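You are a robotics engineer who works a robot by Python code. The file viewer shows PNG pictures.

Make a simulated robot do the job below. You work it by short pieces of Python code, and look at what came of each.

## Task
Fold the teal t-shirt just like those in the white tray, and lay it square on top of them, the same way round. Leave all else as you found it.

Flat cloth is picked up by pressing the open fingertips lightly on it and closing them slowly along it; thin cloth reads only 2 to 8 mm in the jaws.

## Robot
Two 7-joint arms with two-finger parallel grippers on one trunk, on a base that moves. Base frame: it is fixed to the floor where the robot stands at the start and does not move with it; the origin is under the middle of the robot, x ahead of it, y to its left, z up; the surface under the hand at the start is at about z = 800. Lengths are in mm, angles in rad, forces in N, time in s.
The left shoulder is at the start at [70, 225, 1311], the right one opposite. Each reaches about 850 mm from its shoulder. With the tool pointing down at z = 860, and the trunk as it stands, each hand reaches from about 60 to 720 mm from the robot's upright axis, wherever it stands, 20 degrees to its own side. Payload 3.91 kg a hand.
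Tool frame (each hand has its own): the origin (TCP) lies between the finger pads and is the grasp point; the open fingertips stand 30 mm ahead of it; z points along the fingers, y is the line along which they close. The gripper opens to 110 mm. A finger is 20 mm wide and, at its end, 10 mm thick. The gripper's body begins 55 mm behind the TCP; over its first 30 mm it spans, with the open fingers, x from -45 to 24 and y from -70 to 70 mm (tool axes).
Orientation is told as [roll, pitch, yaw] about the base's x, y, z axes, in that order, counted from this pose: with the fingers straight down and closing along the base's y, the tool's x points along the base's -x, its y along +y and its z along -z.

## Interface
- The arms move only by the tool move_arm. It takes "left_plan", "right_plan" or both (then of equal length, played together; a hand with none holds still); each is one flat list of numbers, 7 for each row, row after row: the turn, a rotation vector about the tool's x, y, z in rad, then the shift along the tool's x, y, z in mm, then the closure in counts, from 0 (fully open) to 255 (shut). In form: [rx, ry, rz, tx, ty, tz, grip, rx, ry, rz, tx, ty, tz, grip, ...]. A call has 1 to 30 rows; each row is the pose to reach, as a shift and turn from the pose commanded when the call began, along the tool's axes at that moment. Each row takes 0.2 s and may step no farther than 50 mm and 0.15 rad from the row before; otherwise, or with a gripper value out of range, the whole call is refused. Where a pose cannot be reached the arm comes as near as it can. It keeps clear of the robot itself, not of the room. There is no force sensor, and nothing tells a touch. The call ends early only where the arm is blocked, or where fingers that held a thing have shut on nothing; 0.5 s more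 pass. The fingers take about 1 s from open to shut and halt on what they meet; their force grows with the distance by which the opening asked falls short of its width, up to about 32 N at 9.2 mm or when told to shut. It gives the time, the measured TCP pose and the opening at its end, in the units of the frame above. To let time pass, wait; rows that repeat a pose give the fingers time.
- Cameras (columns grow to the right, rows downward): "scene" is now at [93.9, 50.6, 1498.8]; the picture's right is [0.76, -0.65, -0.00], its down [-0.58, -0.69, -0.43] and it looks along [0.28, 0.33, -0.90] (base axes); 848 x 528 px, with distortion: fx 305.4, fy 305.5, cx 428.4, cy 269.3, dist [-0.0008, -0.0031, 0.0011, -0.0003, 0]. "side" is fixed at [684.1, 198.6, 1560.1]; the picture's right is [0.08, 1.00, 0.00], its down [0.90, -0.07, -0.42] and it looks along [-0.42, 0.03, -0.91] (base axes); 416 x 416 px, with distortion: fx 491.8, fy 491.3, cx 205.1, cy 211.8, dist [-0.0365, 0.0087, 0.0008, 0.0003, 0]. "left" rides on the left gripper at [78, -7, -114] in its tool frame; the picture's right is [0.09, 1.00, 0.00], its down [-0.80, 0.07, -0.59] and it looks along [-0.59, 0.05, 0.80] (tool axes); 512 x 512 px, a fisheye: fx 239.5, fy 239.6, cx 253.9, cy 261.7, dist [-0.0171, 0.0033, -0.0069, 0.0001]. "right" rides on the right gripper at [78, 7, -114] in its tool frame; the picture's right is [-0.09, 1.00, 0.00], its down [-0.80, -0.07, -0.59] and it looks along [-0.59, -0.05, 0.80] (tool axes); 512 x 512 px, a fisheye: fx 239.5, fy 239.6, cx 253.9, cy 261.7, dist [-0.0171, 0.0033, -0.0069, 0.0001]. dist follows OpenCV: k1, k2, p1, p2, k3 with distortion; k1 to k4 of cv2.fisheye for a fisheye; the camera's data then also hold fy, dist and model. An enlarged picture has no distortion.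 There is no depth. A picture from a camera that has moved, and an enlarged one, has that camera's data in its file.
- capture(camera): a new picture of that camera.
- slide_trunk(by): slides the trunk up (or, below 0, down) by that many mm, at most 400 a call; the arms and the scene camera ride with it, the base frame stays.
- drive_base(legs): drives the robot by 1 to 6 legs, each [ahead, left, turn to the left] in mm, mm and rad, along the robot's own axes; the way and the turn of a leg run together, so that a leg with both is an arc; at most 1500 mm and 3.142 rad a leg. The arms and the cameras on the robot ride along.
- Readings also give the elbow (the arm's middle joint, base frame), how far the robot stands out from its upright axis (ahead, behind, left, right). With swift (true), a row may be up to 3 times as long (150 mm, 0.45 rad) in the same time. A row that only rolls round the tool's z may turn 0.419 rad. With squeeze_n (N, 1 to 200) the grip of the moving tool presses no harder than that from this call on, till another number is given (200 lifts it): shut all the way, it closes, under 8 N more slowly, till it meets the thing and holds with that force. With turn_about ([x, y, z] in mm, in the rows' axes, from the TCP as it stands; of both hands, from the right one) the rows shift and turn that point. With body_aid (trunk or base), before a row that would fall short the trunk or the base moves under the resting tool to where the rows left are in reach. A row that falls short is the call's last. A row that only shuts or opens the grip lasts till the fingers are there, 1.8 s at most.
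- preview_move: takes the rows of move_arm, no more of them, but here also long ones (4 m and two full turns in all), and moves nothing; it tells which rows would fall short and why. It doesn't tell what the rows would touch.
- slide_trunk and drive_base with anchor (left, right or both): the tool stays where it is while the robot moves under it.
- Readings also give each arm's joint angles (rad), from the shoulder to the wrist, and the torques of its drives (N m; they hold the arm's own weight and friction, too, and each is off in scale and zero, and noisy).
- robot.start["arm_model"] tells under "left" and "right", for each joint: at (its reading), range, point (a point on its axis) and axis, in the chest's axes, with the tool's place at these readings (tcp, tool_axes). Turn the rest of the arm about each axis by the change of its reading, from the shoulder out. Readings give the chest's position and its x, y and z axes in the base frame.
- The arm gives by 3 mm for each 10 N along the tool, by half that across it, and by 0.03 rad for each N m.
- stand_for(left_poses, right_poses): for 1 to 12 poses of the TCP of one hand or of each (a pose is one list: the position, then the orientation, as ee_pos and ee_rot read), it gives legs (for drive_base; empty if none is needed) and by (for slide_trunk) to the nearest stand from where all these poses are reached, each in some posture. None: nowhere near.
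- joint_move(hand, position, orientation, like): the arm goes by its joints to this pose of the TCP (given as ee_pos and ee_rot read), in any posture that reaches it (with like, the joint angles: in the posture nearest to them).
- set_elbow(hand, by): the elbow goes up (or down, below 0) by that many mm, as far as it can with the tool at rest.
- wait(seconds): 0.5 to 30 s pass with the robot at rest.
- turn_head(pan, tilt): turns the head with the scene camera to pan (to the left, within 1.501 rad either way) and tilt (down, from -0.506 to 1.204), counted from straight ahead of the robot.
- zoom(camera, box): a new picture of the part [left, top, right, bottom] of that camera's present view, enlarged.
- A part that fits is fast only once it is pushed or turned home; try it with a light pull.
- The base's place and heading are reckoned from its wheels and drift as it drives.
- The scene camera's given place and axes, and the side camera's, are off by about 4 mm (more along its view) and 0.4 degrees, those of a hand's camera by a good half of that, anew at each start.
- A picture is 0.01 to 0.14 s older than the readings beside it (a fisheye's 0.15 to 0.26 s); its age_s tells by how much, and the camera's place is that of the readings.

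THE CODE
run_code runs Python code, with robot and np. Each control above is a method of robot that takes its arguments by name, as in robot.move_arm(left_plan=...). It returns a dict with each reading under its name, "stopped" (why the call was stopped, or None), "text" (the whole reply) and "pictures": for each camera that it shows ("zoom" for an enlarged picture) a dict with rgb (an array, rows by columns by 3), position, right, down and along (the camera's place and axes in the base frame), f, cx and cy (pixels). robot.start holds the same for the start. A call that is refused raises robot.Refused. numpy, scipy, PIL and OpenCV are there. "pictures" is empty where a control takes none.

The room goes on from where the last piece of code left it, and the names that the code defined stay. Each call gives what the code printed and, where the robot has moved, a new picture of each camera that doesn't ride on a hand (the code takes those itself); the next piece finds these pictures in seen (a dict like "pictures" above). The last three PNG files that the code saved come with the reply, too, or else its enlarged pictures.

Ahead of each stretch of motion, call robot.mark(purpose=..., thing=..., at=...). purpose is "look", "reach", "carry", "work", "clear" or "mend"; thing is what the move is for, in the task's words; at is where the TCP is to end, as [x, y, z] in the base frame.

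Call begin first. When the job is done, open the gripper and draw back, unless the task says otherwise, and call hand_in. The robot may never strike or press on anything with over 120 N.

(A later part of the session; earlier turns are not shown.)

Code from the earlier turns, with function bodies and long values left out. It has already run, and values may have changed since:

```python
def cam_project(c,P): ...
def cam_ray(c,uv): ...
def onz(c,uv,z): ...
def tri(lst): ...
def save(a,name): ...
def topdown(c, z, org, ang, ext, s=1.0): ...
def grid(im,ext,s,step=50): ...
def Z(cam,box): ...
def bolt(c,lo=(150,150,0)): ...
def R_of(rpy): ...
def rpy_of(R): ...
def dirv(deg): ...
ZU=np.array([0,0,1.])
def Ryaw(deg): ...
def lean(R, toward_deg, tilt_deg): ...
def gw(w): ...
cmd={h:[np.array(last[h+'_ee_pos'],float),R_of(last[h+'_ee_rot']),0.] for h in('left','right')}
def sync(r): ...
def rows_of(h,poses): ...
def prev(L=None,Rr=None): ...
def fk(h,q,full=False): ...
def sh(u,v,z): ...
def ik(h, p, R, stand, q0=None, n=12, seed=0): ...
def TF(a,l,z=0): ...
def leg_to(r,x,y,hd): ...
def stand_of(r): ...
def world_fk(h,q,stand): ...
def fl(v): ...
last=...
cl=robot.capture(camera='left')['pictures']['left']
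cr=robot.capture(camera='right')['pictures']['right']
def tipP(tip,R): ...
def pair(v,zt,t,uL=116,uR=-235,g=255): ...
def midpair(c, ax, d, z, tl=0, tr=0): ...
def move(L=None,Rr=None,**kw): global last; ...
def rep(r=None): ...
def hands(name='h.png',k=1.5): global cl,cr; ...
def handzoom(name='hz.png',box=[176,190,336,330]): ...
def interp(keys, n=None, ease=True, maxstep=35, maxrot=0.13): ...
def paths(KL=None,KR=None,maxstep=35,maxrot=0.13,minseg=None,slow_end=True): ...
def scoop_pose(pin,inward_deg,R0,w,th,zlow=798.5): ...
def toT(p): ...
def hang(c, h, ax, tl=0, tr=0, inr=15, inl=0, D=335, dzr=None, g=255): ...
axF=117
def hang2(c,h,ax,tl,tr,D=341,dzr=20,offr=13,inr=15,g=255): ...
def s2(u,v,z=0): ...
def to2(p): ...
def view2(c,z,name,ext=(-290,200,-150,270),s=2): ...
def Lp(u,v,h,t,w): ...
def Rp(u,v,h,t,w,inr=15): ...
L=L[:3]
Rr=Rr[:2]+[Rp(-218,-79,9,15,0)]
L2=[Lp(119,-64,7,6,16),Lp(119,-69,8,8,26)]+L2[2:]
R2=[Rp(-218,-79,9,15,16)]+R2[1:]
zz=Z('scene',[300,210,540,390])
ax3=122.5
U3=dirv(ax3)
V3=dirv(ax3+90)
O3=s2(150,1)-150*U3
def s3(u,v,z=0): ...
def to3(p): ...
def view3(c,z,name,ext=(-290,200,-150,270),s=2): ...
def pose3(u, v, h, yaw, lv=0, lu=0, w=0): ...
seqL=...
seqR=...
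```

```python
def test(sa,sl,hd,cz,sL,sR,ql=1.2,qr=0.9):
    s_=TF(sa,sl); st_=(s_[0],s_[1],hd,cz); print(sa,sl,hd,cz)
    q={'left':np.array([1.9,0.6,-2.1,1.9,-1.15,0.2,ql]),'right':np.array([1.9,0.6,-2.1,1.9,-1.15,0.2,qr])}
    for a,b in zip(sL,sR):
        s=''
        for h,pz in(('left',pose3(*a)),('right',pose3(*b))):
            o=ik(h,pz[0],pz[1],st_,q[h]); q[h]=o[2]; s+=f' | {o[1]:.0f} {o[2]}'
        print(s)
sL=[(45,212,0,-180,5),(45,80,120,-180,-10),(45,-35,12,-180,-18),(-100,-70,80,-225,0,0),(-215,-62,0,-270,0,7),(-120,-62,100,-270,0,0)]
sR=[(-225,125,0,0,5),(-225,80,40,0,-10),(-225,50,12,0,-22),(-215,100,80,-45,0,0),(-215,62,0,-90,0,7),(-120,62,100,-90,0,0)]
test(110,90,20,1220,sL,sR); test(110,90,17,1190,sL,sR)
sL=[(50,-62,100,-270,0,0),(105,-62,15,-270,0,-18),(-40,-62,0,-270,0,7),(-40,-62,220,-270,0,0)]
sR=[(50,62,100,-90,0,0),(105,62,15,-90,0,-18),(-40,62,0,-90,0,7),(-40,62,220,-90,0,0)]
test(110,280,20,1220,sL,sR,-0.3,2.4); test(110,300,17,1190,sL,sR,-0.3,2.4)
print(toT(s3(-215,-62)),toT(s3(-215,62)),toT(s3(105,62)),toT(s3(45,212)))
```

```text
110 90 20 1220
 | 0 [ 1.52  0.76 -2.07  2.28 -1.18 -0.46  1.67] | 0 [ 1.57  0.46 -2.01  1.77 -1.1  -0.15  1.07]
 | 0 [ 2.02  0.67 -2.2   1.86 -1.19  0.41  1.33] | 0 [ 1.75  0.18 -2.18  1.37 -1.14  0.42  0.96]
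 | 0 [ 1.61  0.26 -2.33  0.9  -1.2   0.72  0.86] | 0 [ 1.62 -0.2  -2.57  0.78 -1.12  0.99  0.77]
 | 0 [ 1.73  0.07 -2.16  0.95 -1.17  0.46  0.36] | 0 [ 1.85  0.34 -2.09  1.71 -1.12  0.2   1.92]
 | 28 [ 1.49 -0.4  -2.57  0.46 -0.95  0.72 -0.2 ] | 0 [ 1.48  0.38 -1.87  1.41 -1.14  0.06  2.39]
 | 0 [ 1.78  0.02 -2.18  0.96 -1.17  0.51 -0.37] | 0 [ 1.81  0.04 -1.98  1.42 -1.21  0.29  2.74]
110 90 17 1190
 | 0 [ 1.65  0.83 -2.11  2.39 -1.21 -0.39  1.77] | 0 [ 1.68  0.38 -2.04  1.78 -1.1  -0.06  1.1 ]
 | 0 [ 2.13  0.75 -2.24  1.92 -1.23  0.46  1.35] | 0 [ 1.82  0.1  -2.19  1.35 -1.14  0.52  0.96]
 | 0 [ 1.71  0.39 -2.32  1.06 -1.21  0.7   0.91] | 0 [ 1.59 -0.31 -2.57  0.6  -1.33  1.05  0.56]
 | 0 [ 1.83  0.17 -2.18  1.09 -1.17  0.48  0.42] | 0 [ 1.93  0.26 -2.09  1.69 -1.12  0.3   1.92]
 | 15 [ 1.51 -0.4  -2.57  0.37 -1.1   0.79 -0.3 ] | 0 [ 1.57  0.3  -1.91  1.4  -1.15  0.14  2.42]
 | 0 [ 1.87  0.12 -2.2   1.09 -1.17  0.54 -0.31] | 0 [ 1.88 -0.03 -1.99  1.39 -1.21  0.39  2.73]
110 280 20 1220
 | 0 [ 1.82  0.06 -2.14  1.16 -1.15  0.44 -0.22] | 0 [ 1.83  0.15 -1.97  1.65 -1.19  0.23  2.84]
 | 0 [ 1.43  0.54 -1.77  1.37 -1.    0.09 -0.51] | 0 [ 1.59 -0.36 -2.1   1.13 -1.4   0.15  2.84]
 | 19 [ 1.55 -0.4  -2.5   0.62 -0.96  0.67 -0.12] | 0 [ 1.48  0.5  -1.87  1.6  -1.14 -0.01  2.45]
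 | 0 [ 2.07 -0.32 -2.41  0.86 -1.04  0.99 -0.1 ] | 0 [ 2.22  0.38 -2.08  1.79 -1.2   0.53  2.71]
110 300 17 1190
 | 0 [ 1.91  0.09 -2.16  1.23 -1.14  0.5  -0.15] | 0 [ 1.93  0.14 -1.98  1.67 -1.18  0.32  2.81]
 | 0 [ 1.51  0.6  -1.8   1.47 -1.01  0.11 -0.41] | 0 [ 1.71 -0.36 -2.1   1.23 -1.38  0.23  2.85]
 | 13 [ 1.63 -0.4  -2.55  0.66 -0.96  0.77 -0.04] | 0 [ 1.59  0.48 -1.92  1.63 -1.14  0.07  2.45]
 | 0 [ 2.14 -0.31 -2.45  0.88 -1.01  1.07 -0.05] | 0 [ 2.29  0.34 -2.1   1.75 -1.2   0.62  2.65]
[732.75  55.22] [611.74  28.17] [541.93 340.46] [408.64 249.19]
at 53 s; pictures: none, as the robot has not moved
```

```python
import time
dv=115
sL=[(-215,-62+dv,0,-270,0,7),(-60,-62+dv,130,-270,0,-5),(105,-62+dv,15,-270,0,-15),(-40,-62+dv,0,-270,0,7)]
sR=[(-215,62+dv,0,-90,0,7),(-60,62+dv,130,-90,0,-5),(105,62+dv,15,-90,0,-15),(-40,62+dv,0,-90,0,7)]
t0=time.time();res=[]
for sa in (20,70):
  for sl in (110,150,190,230):
    for hd in (24,12,0):
      for cz in (1310,1230):
        s_=TF(sa,sl); st_=(s_[0],s_[1],hd,cz); e=[];m=[]
        for h,S_,q0,idx in(('left',sL,[1.6,0,-2.2,1.0,-1.1,0.5,-0.2],(0,)),('right',sR,[1.6,0,-2.0,1.4,-1.2,0.2,2.6],(2,))):
            for i in idx:
                pz=pose3(*S_[i]); o=ik(h,pz[0],pz[1],st_,np.array(q0)); e.append(round(o[1])); m.append(o[2])
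        res.append((sum(e),sa,sl,hd,cz,e,m))
res.sort(key=lambda r:(r[0],-min(r[6][0][1],r[6][1][1])))
for r in res[:16]: print(r[1:6],r[6][0],r[6][1])
print(time.time()-t0)
```

```text
(70, 230, 0, 1310, [19, 0]) [ 1.25 -0.39 -2.57  0.28 -0.97  0.65  0.03] [ 0.34 -0.4  -1.24  1.06 -0.02 -1.71  0.7 ]
(70, 190, 0, 1310, [3, 24]) [ 1.25 -0.35 -2.57  0.3  -1.02  0.66 -0.04] [ 0.32 -0.4  -1.29  1.08 -0.03 -1.65  0.76]
(70, 110, 24, 1310, [20, 10]) [ 0.79 -0.4  -0.6   0.48 -0.41 -1.33 -1.91] [ 0.41 -0.4  -1.04  0.98 -0.04 -1.7   0.95]
(70, 150, 12, 1310, [21, 18]) [ 1.34 -0.4  -2.57  0.51 -0.88  0.59  0.02] [ 0.36 -0.4  -1.18  1.04 -0.03 -1.67  0.86]
(70, 190, 12, 1310, [40, 0]) [ 1.34 -0.4  -2.45  0.52 -0.89  0.48  0.  ] [ 0.35 -0.36 -1.15  1.07  0.01 -1.73  0.78]
(70, 110, 12, 1310, [3, 45]) [ 1.28 -0.4  -2.57  0.39 -1.    0.62 -0.12] [ 0.35 -0.4  -1.21  1.06 -0.08 -1.6   0.94]
(70, 150, 0, 1310, [0, 49]) [ 1.28 -0.13 -2.1   0.51 -1.19  0.24 -0.25] [ 0.3  -0.4  -1.34  1.1  -0.06 -1.58  0.82]
(70, 230, 12, 1310, [37, 13]) [ 0.84 -0.4  -0.55  0.41 -0.39 -1.26 -1.76] [ 1.09 -0.4  -1.82  0.97 -1.47 -0.46  2.66]
(70, 230, 0, 1230, [3, 48]) [ 1.44 -0.4  -2.57  0.4  -1.1   0.77  0.01] [ 1.26 -0.4  -1.74  1.26 -1.47 -0.37  2.67]
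(70, 110, 24, 1230, [14, 40]) [ 0.75 -0.4  -0.5   0.73 -0.47 -1.6  -1.9 ] [ 1.33 -0.4  -1.76  1.05 -1.47 -0.21  2.9 ]
(70, 150, 24, 1230, [36, 19]) [ 0.75 -0.4  -0.58  0.75 -0.59 -1.51 -1.73] [ 1.42 -0.4  -1.88  1.12 -1.47 -0.07  2.96]
(20, 230, 12, 1310, [58, 0]) [ 0.92 -0.4  -0.49  0.31 -0.28 -1.17 -1.91] [ 0.42 -0.32 -0.98  1.05 -0.26 -1.71  0.89]
(20, 230, 0, 1310, [40, 20]) [ 1.25 -0.34 -2.57  0.26 -0.88  0.64  0.01] [ 0.4  -0.4  -1.17  1.01 -0.08 -1.61  0.69]
(70, 190, 24, 1230, [58, 2]) [ 0.77 -0.4  -0.67  0.73 -0.72 -1.38 -1.53] [ 1.48 -0.4  -1.97  1.18 -1.47  0.04  3.  ]
(70, 230, 12, 1230, [46, 14]) [ 1.46 -0.4  -2.17  0.57 -1.1   0.36 -0.11] [ 1.43 -0.4  -1.9   1.25 -1.47 -0.1   2.89]
(70, 150, 24, 1310, [41, 20]) [ 0.76 -0.4  -0.67  0.54 -0.47 -1.28 -1.79] [ 1.05 -0.4  -1.7   0.83 -1.47 -0.51  2.7 ]
9.232906341552734
at 53 s; pictures: none, as the robot has not moved
```

```python
view3(zz,804,'a0.png'); zd=Z('side',[190,160,416,416]); view3(zd,804,'a1.png')
```

```text
at 53 s; pictures: a0.png, a1.png
```

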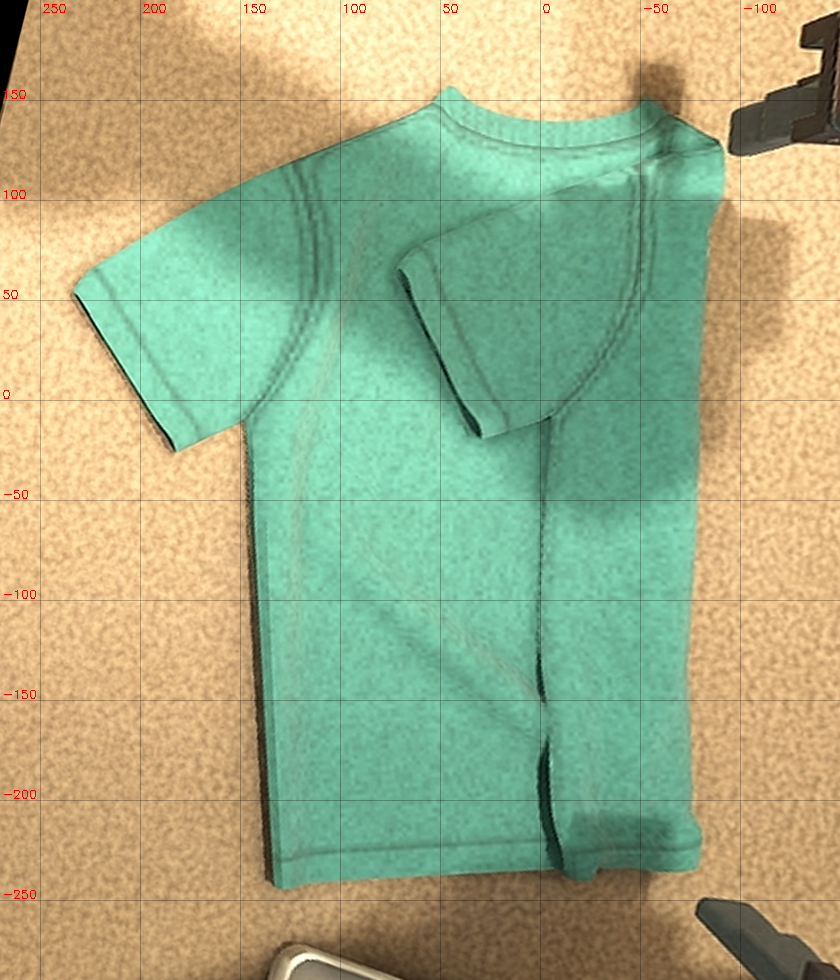

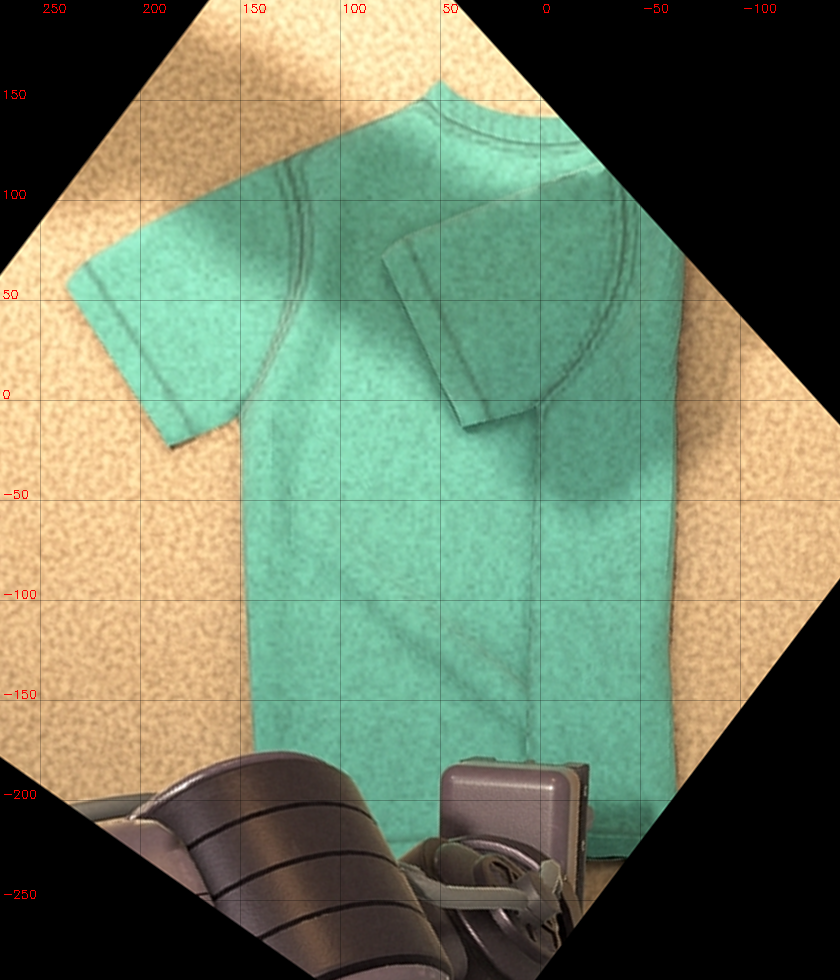

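```python
RLb=Ryaw(ax3-180);RRb=Ryaw(ax3); inw=ax3-90
hl=scoop_pose(s3(54,205),inw,RLb,40,3.5,835); hr=scoop_pose(s3(-226,119),inw,RRb,32,4.5,835)
ml=((cmd['left'][0]+hl[0])/2+[0,0,15],lean(RLb,inw,6),gw(40)); mr=((cmd['right'][0]+hr[0])/2+[0,0,15],lean(lean(Ryaw(ax3+42),ax3,7),inw,7),gw(34))
L,Rr=paths([ml,hl],[mr,hr],maxstep=32,maxrot=0.14)
print(len(L),prev(L,Rr))
robot.mark(purpose='reach',thing='teal t-shirt',at=fl(s3(54,225,830)))
move(L,Rr); rep(); hands()
a=view3(cl,803,'a0.png',(-20,170,100,280),3); b=view3(cr,803,'a1.png',(-300,-110,-100,200),3)
```

```text
12 every row is in reach
t 56.1 stopped None
left [282.5 373.8 866. ] err [ 0.4   0.76 -0.47] rot [0.065, 0.002, -1.002] w 39.5 
   q [1.412, 0.461, -2.019, 1.845, -1.098, -0.342, 1.499] tq [13.2, 0.4, 8.11, 1.08, -0.04, 0.02, -0.1]
right [507.  185.5 867.2] err [-1.02  0.53  0.64] rot [-0.073, -0.003, 2.14] w 31.5 
   q [1.367, 0.607, -1.869, 1.47, -1.079, -0.175, 0.7] tq [16.46, 1.94, 7.45, 1.16, 0.1, 0.01, 0.06]
at 56 s; pictures: scene, side, h.png, a0.png, a1.png
```

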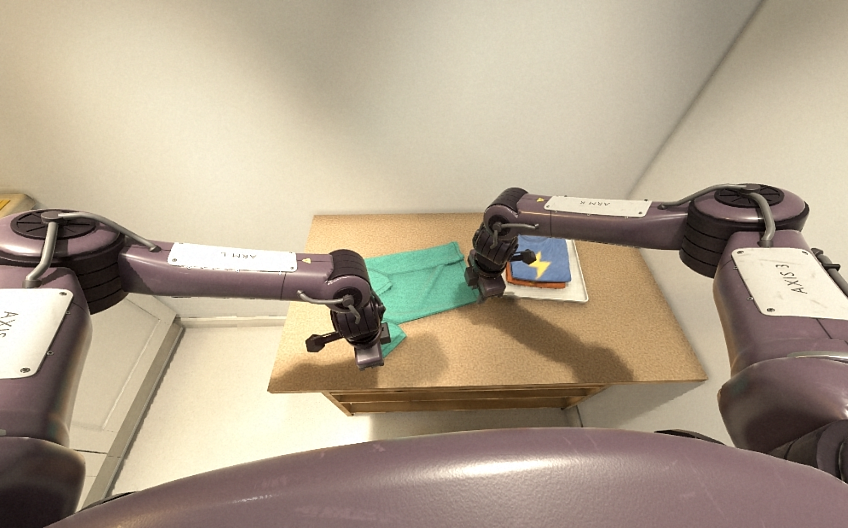

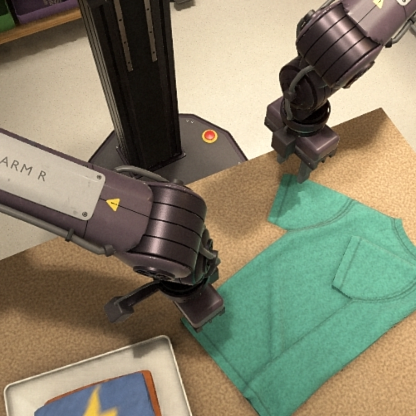

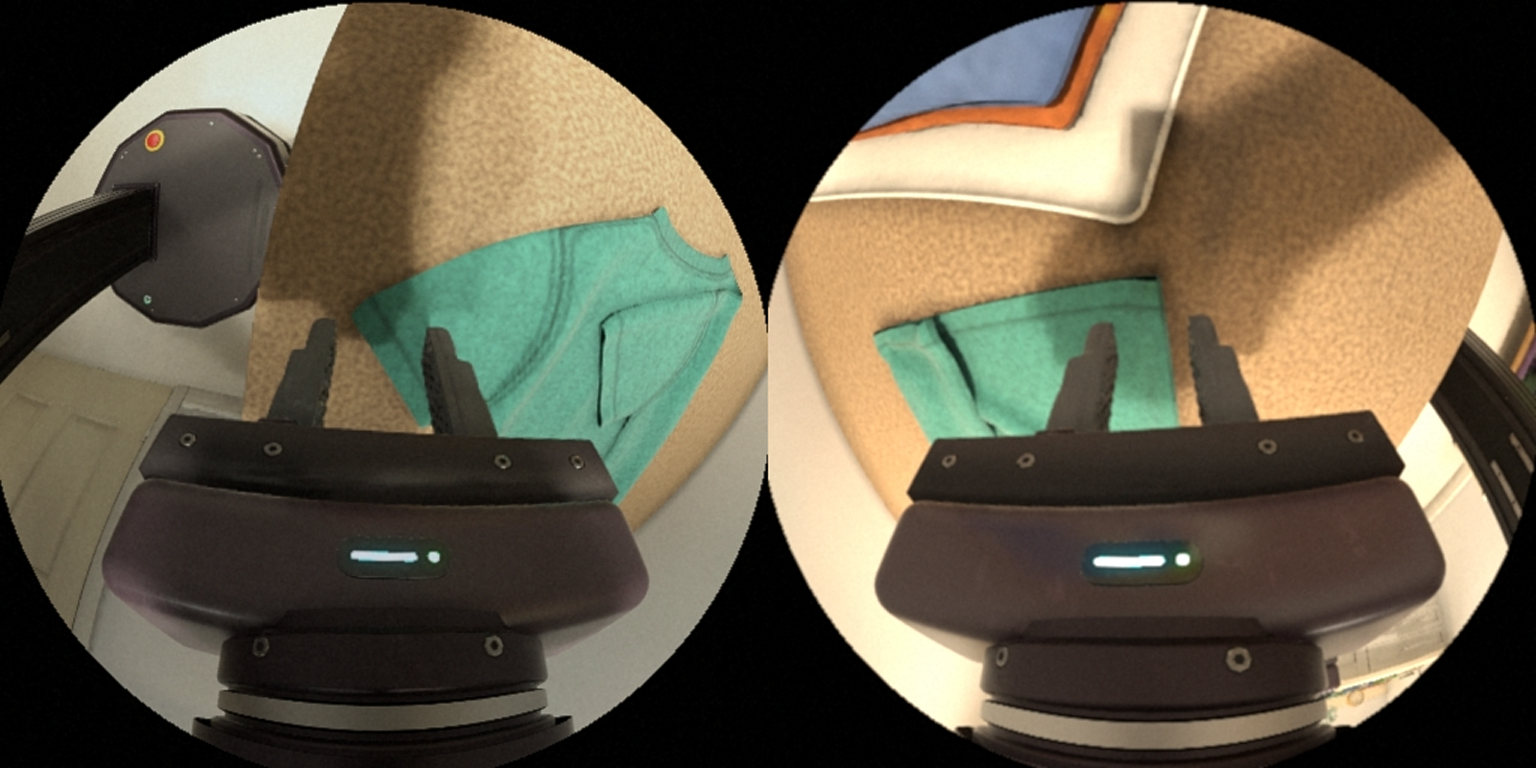

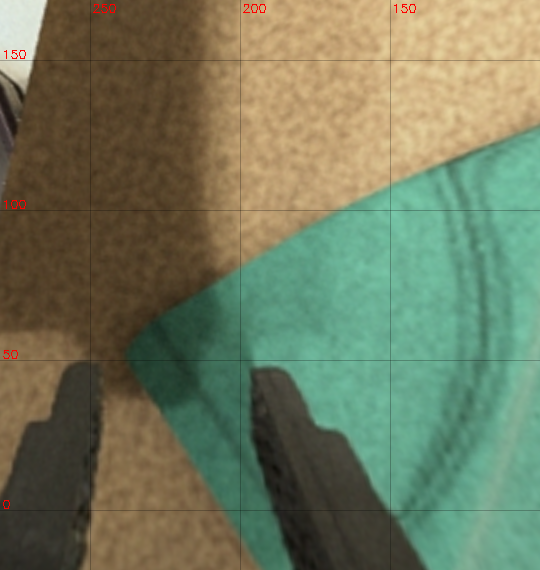

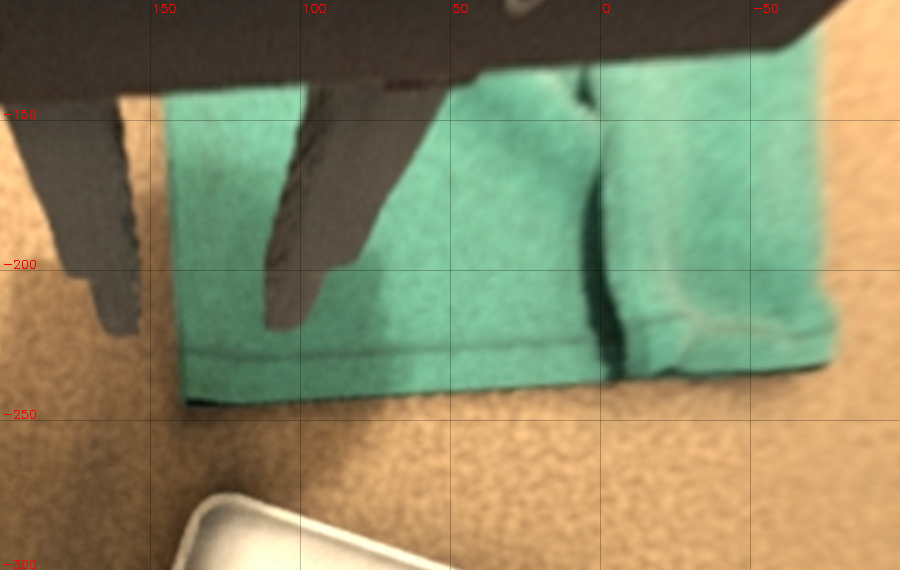

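```python
def scoop_rows(pin,inw,R0,w0,zl=798.8,n=7,down=(822,810,803,800)):
    th=lambda w: float(np.clip(np.degrees(np.arcsin(min(1,2.4/max(w,1)))),3.5,7))
    P=[scoop_pose(pin,inw,R0,w0,th(w0),z) for z in list(down)+[zl]]
    for w in np.linspace(w0,5,n+1)[1:]: P.append(scoop_pose(pin,inw,R0,w,th(w),zl))
    p,R,g=P[-1]; P.append((p+dirv(inw)*1.0,R,255)); return P
L=scoop_rows(s3(55,206),inw,RLb,40,n=6); Rr=scoop_rows(s3(-230,117),inw,RRb,31,n=6)
robot.mark(purpose='work',thing='teal t-shirt',at=fl(L[-1][0]))
move(L,Rr); rep(); hands(); a,b=handzoom()
```

```text
t 58.8 stopped None
left [294.5 382.1 831.4] err [-0.27 -0.2   1.91] rot [0.122, -0.003, -1.009] w 2.3 
   q [1.365, 0.431, -2.077, 1.751, -0.991, -0.408, 1.424] tq [13.36, 0.91, 6.7, -0.32, -0.02, -0.17, -0.19]
right [520.8 189.7 831.9] err [-2.16 -0.05  2.41] rot [-0.119, 0.002, 2.14] w 2.5 
   q [1.3, 0.565, -1.887, 1.36, -0.976, -0.204, 0.63] tq [15.6, 2.27, 6.2, 0.68, 0.44, -0.39, 0.11]
at 59 s; pictures: scene, side, h.png, hz.png
```

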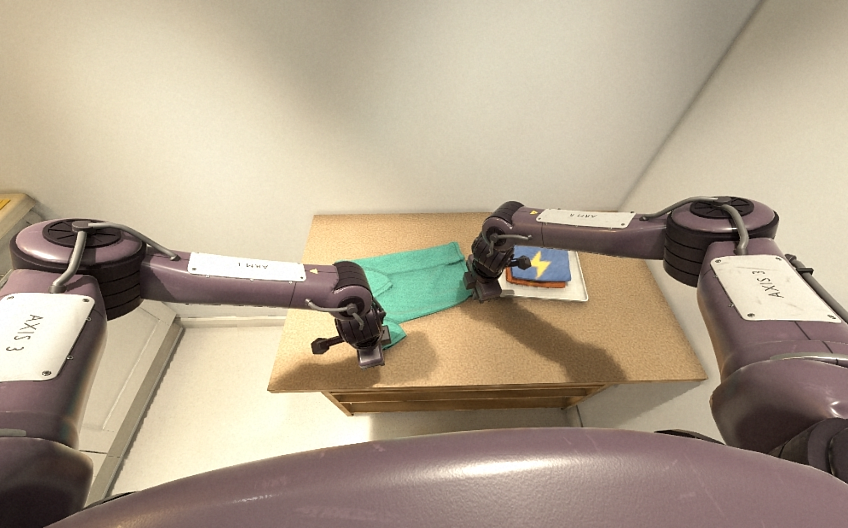

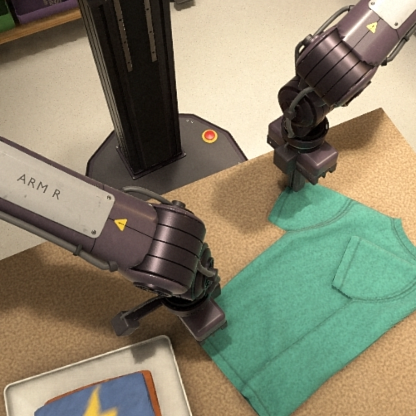

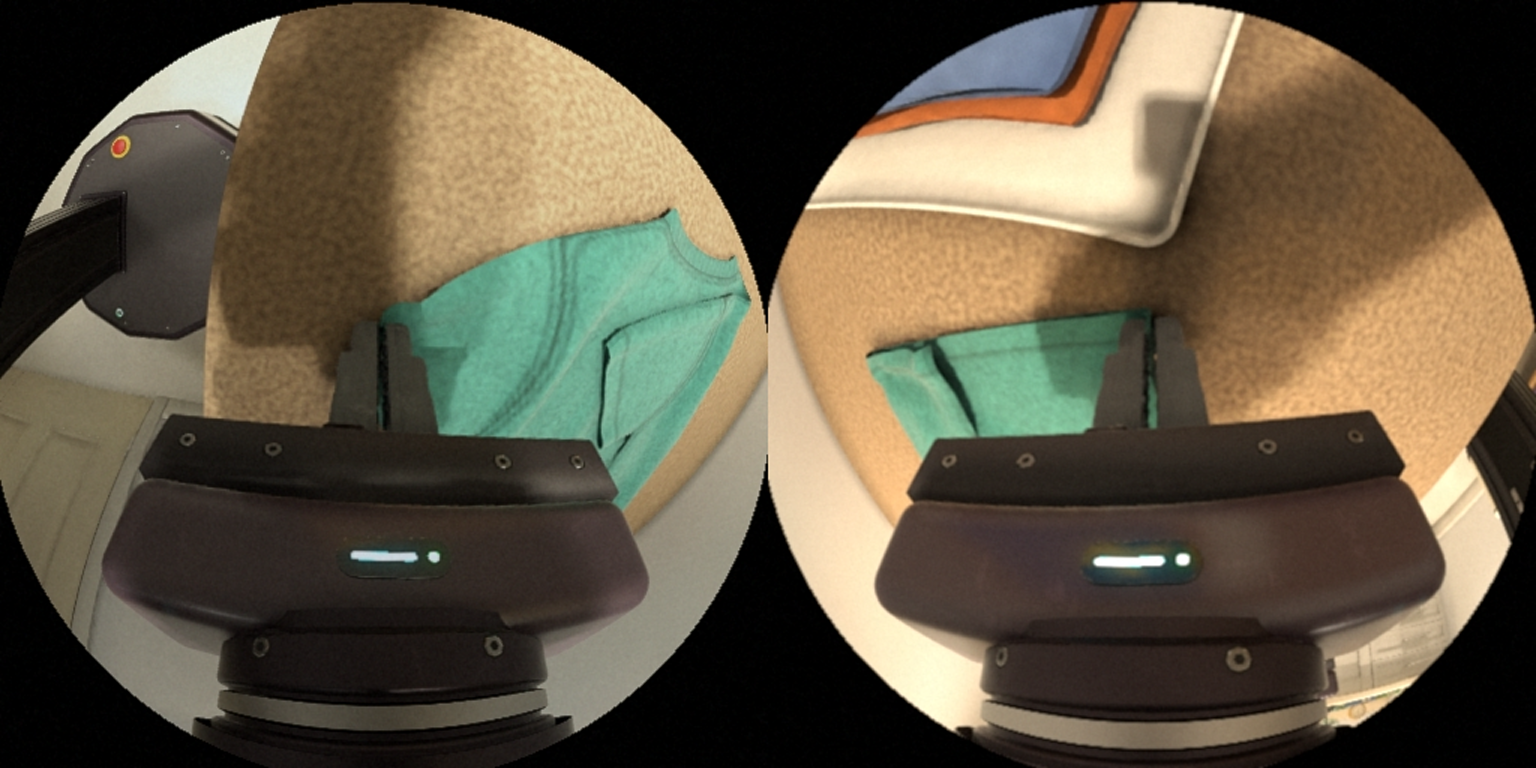

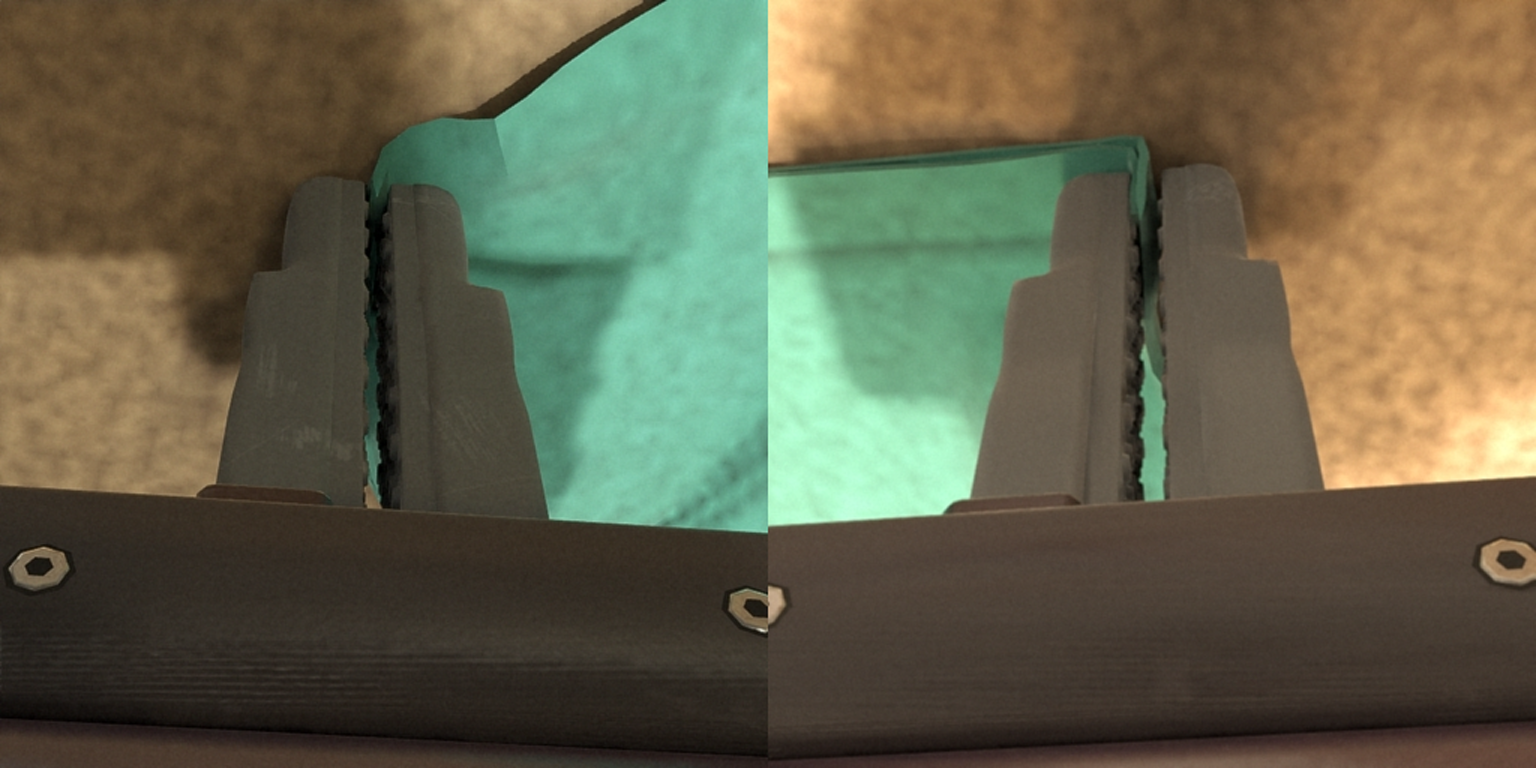

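```python
O3=O3+V3*110+U3*20     # frame rides with the shirt
def kl(u,v,h,lv,w=0): return pose3(u,v,h,-180,lv,0,w)
def kr(u,v,h,lv,w=0): return pose3(u,v,h,0,lv,0,w)
KL=[kl(37,107,9,9),kl(46,160,14,10),kl(55,206,20,10),kl(55,175,65,6),kl(55,120,100,-2),kl(55,85,106,-8)]
KR=[kr(-248,18,8,9),kr(-239,71,11,10),kr(-230,117,14,10),kr(-230,111,24,6),kr(-230,96,33,-2),kr(-230,84,36,-8)]
L,Rr=paths(KL,KR,maxstep=20)
print(len(L),prev(L,Rr))
```

```text
15 every row is in reach
at 59 s; pictures: scene, side
```

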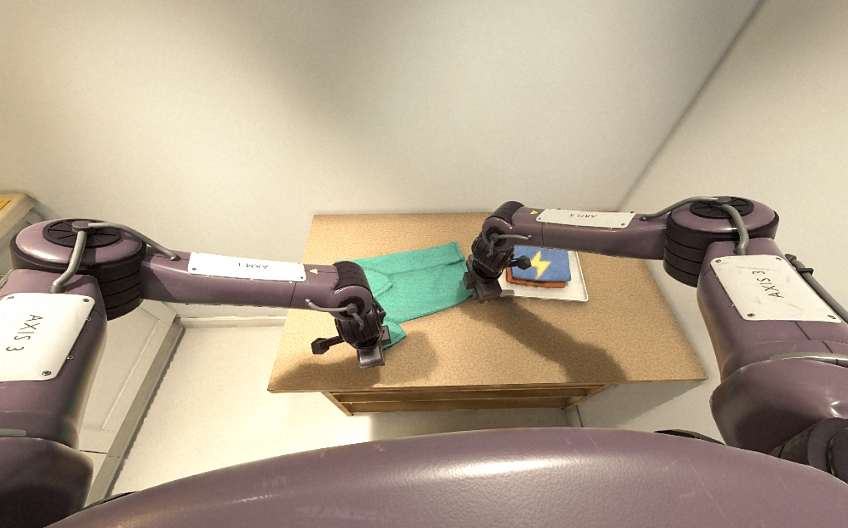

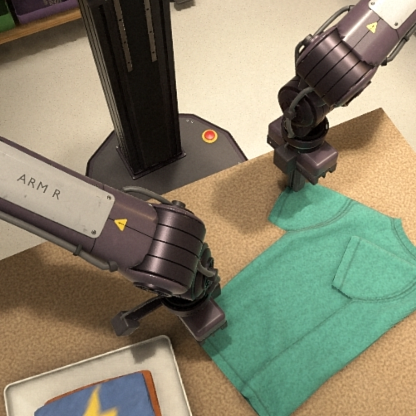

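```python
L,Rr=paths(KL,KR,maxstep=17)
robot.mark(purpose='work',thing='teal t-shirt',at=fl(kl(55,-27,15,-25)[0]))
move(L,Rr); rep(); hands(); zz=Z('scene',[300,230,540,410]); save(zz['rgb'],'z.png')
zd=Z('side',[130,130,416,416]); view3(zd,806,'a1.png')
```

```text
t 63.1 stopped None
left [301.6 410.2 936.2] err [0.44 0.12 0.49] rot [-0.133, -0.004, -1.007] w 2.3 
   q [1.55, 0.552, -1.915, 1.782, -1.25, 0.037, 1.361] tq [14.85, -0.2, 8.56, -0.4, -0.08, 0.17, -0.18]
right [454.  170.8 867.1] err [-1.13  0.55  1.39] rot [0.147, -0.004, 2.138] w 2.5 
   q [1.365, 0.555, -1.874, 1.473, -1.244, -0.035, 0.775] tq [15.79, 1.07, 7.44, 0.95, -0.37, 0.27, 0.02]
at 63 s; pictures: scene, side, h.png, z.png, a1.png
```

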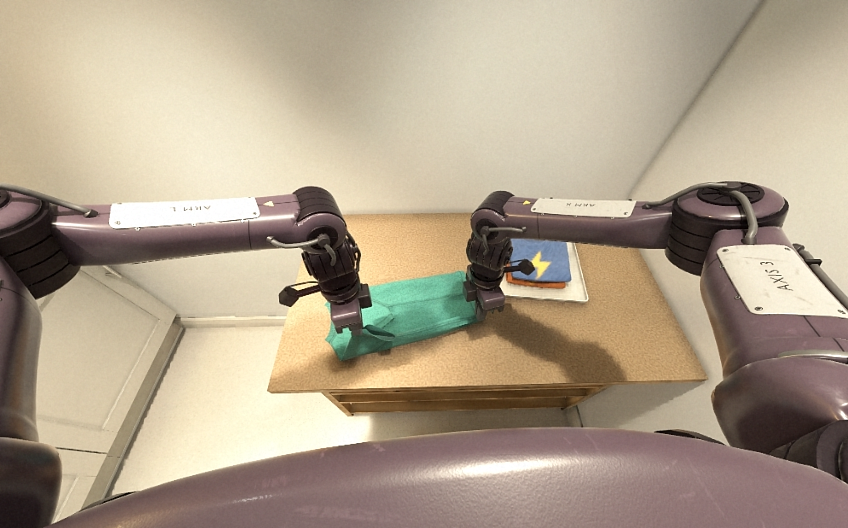

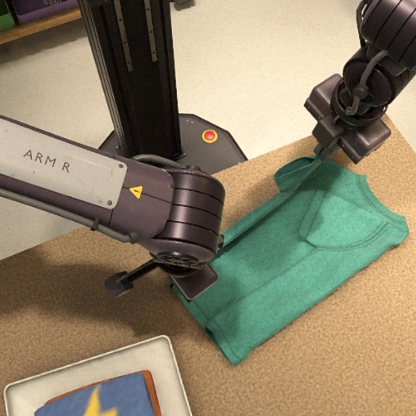

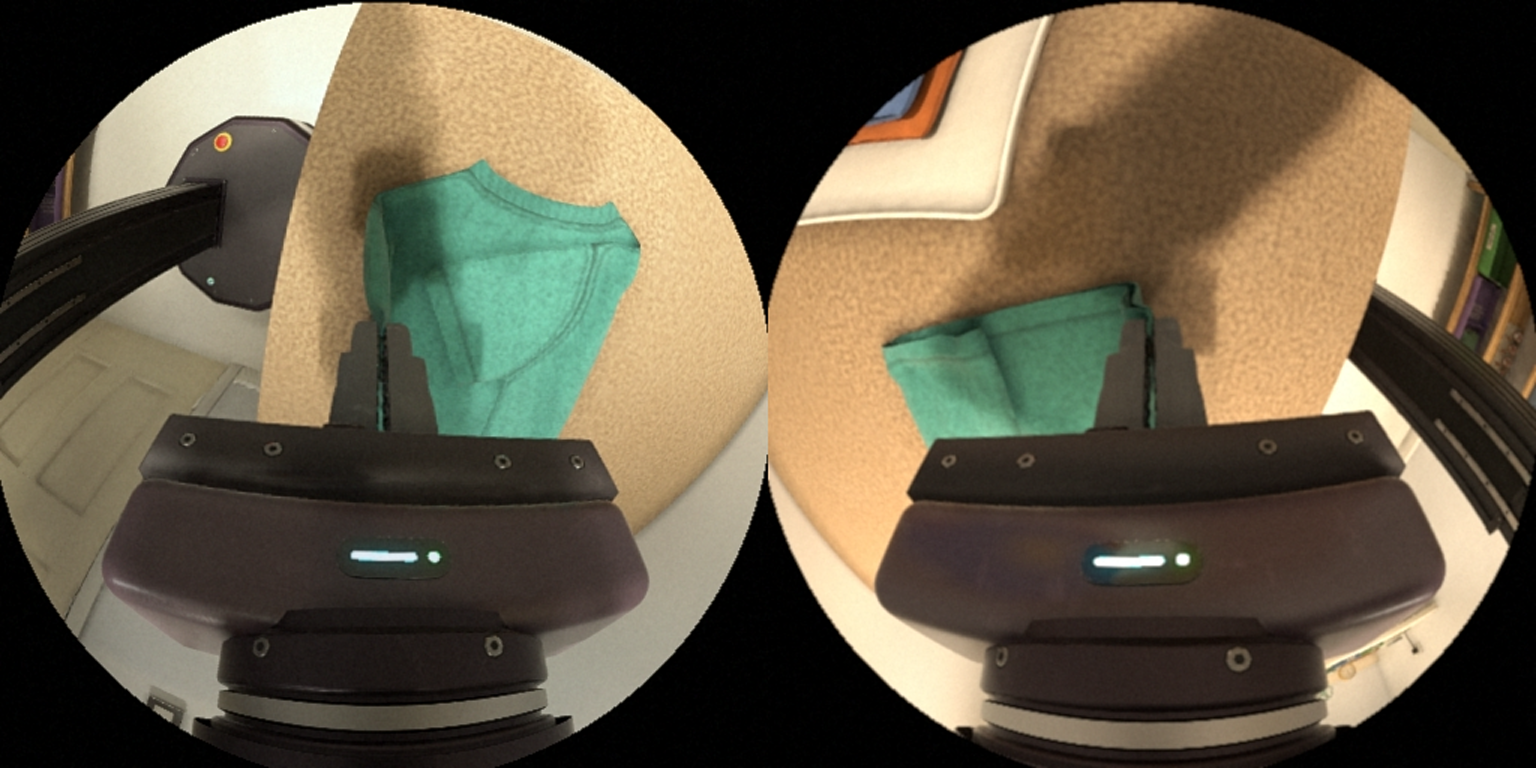

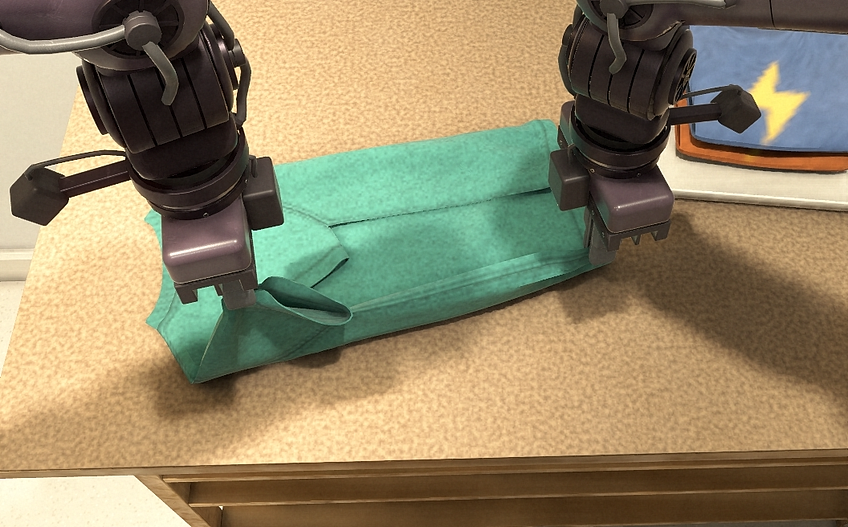

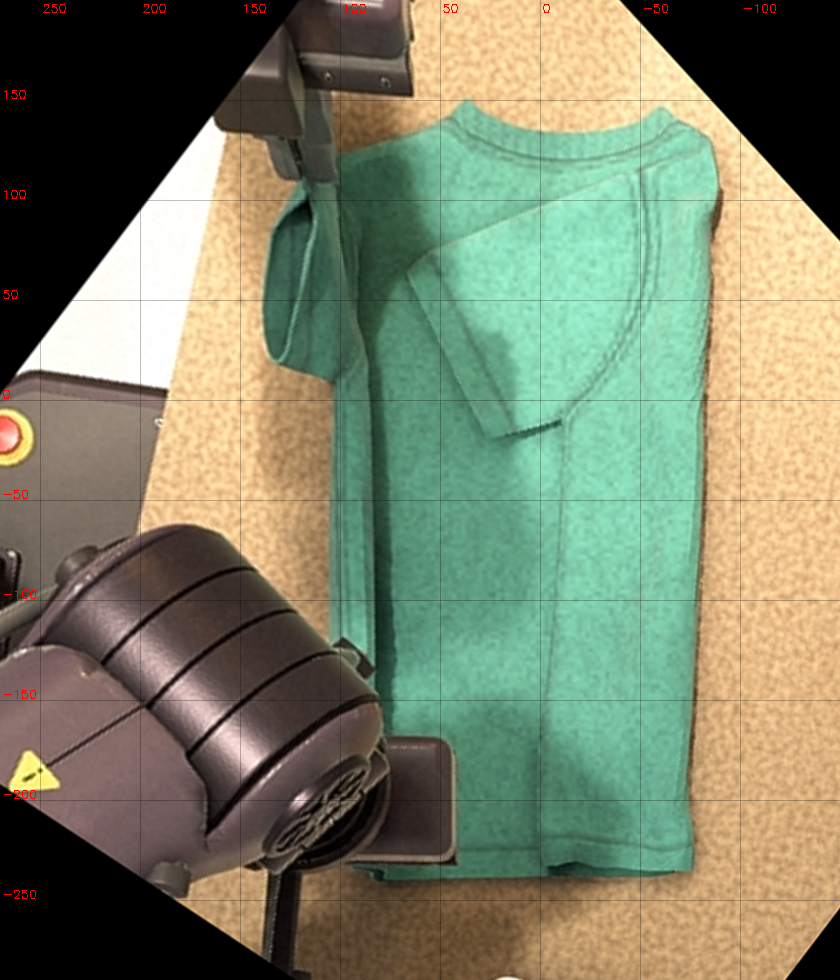

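```python
KL=[kl(53,45,92,-14),kl(51,0,58,-20),kl(50,-36,19,-25)]
KR=[kr(-230,72,33,-14),kr(-230,60,25,-20),kr(-230,51,14,-25)]
L,Rr=paths(KL,KR,maxstep=19)
print(len(L),prev(L,Rr))
move(L,Rr); rep(); hands(); zz=Z('scene',[300,230,540,410]); save(zz['rgb'],'z.png')
zd=Z('side',[130,130,416,416]); a=view3(zd,808,'a1.png',(-290,200,-150,150));b=view3(zz,808,'a1.png',(-290,200,-150,150)); save(np.hstack([a,b]),'a1.png')
```

```text
10 left hand would fall short: row 10 (row 10: joint 3 at its end (1 is at the shoulder); short by 11.0 mm and 0.017 rad; another posture of the arm reaches the last pose; with body_aid the robot looks for a place from which the rows are in reach)
t 66.4 stopped None
left [406.9 471.8 855.2] err [-6.17 -3.64  9.01] rot [-0.414, 0.002, -1.004] w 2.3 
   q [1.361, -0.08, -2.459, 0.492, -1.204, 0.927, 0.808] tq [19.21, -0.32, 3.21, -4.36, -0.59, 0.25, -0.14]
right [488.9 193.6 841.8] err [-1.23  1.05  0.61] rot [0.436, -0.002, 2.135] w 2.5 
   q [1.358, 0.07, -2.231, 0.707, -1.34, 0.576, 0.496] tq [18.0, -0.07, 3.07, -2.36, -0.6, 0.32, 0.02]
at 66 s; pictures: scene, side, h.png, z.png, a1.png
```

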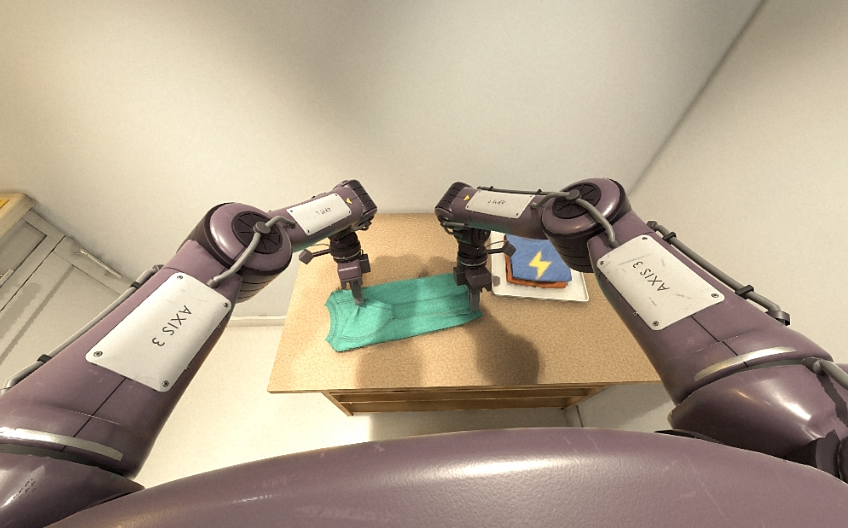

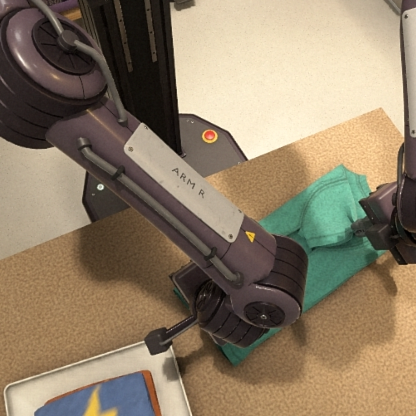

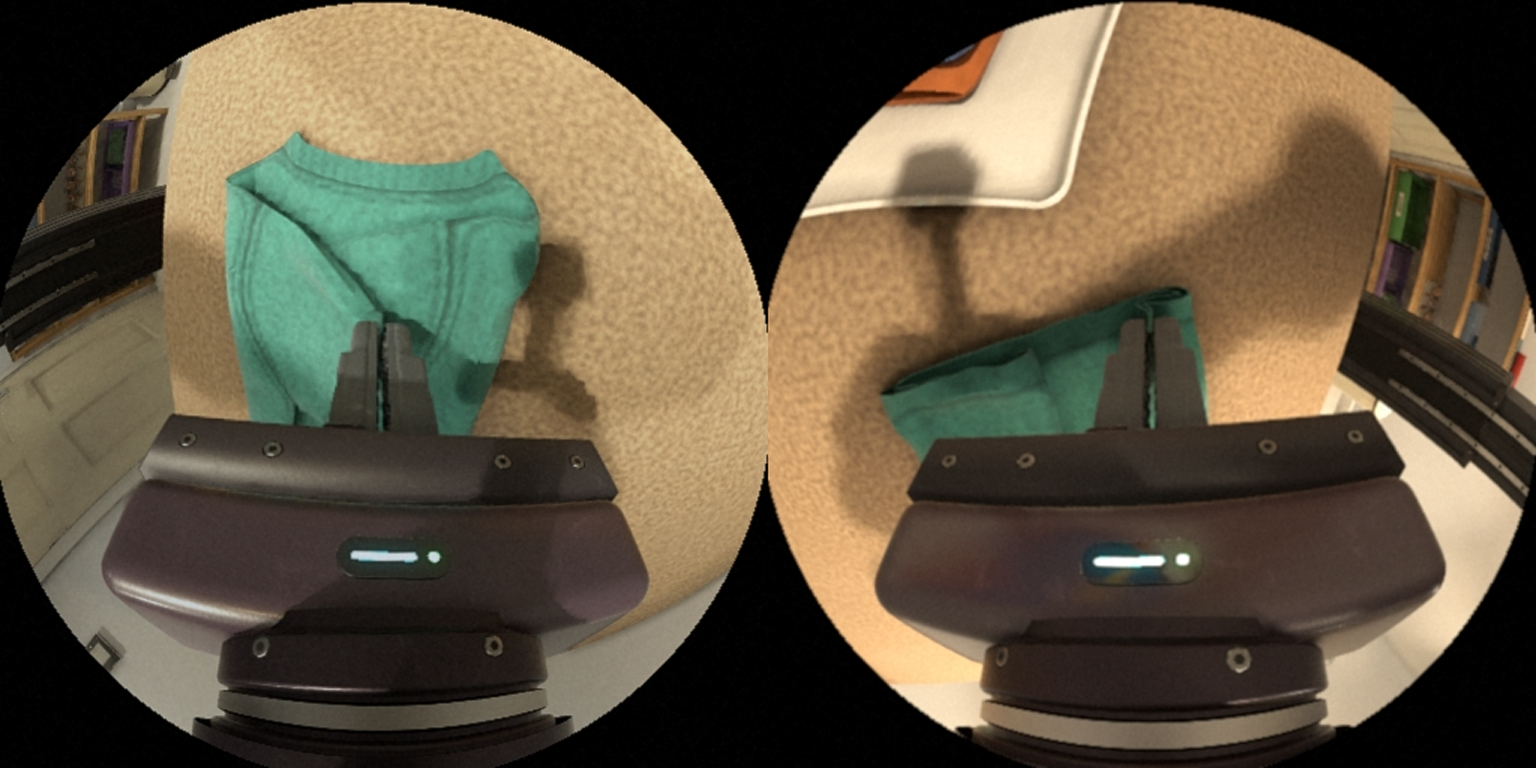

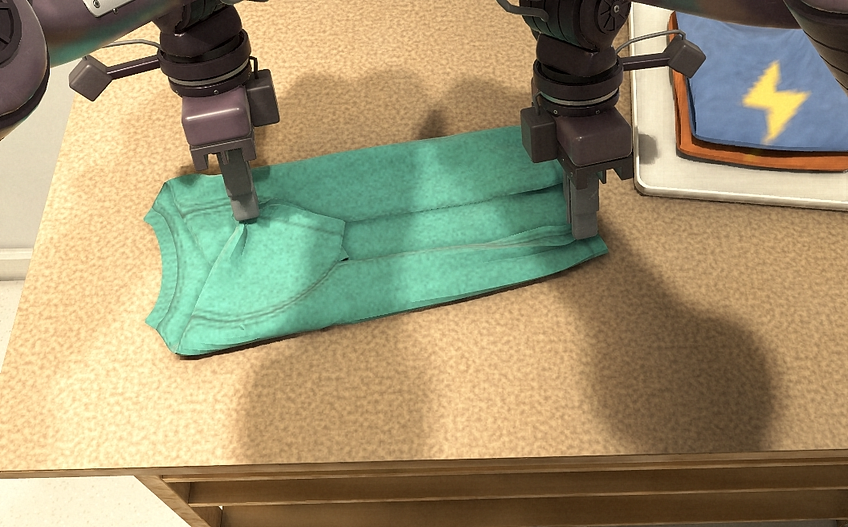

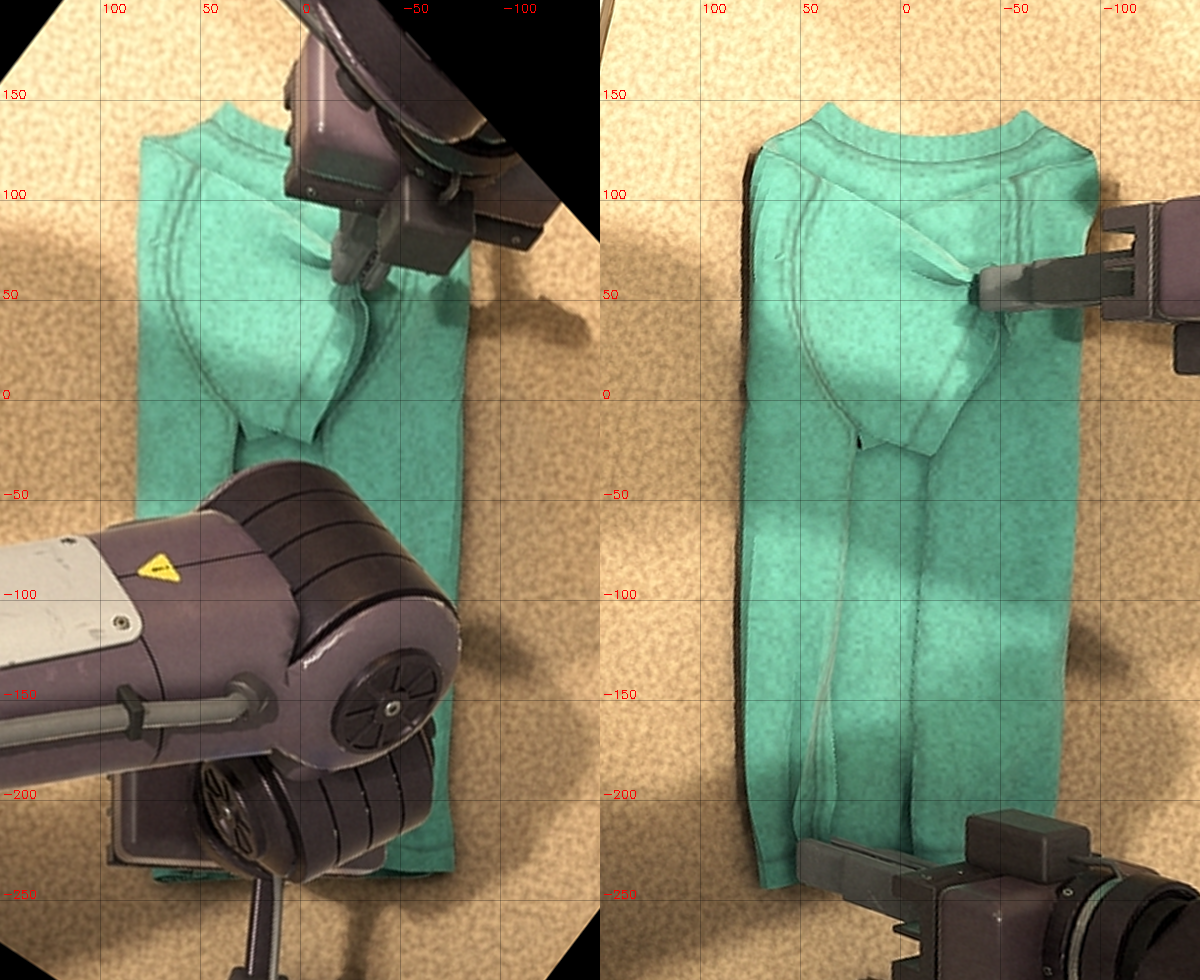

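```python
cmd['left'][0]=np.array(last['left_ee_pos']);cmd['left'][1]=R_of(last['left_ee_rot'])
print(to3(cmd['left'][0]+30*cmd['left'][1][:,2]))
L=[kl(50,-32,22,-20),kl(50,-34,16,-17)];Rr=[kr(-230,51,12,-25),kr(-230,51,11,-24)]
L2=[kl(50,-34,16,-17,18),kl(50,-42,16,-14,24),kl(50,-52,16,-11,24),kl(50,-62,19,-8,24),kl(50,-70,30,-6,26),kl(45,-72,52,-4,30),kl(35,-70,75,-2,36)]
R2=[kr(-230,51,11,-24,16),kr(-230,44,11,-21,20),kr(-230,35,11,-18,20),kr(-230,26,14,-15,20),kr(-230,19,27,-12,24),kr(-230,20,52,-8,30),kr(-230,28,75,-4,36)]
t=prev(L+L2,Rr+R2); print(t)
if t.startswith('every'):
    robot.mark(purpose='work',thing='teal t-shirt',at=fl(L[-1][0]))
    move(L,Rr); rep()
```

```text
[ 50.3  -29.45 827.73]
every row is in reach
t 67.8 stopped None
left [408.1 472.5 844.5] err [ 0.02  0.23 -0.19] rot [-0.298, 0.0, -1.003] w 2.3 
   q [1.365, 0.073, -2.155, 0.691, -1.213, 0.527, 0.834] tq [18.31, -0.48, 4.72, -3.02, -0.45, 0.17, -0.14]
right [488.4 192.9 839.1] err [-1.33  0.61  0.69] rot [0.424, 0.004, 2.136] w 2.5 
   q [1.356, 0.084, -2.218, 0.73, -1.326, 0.548, 0.511] tq [18.51, 0.41, 3.51, -2.13, -0.4, 0.2, 0.07]
at 68 s; pictures: scene, side
```

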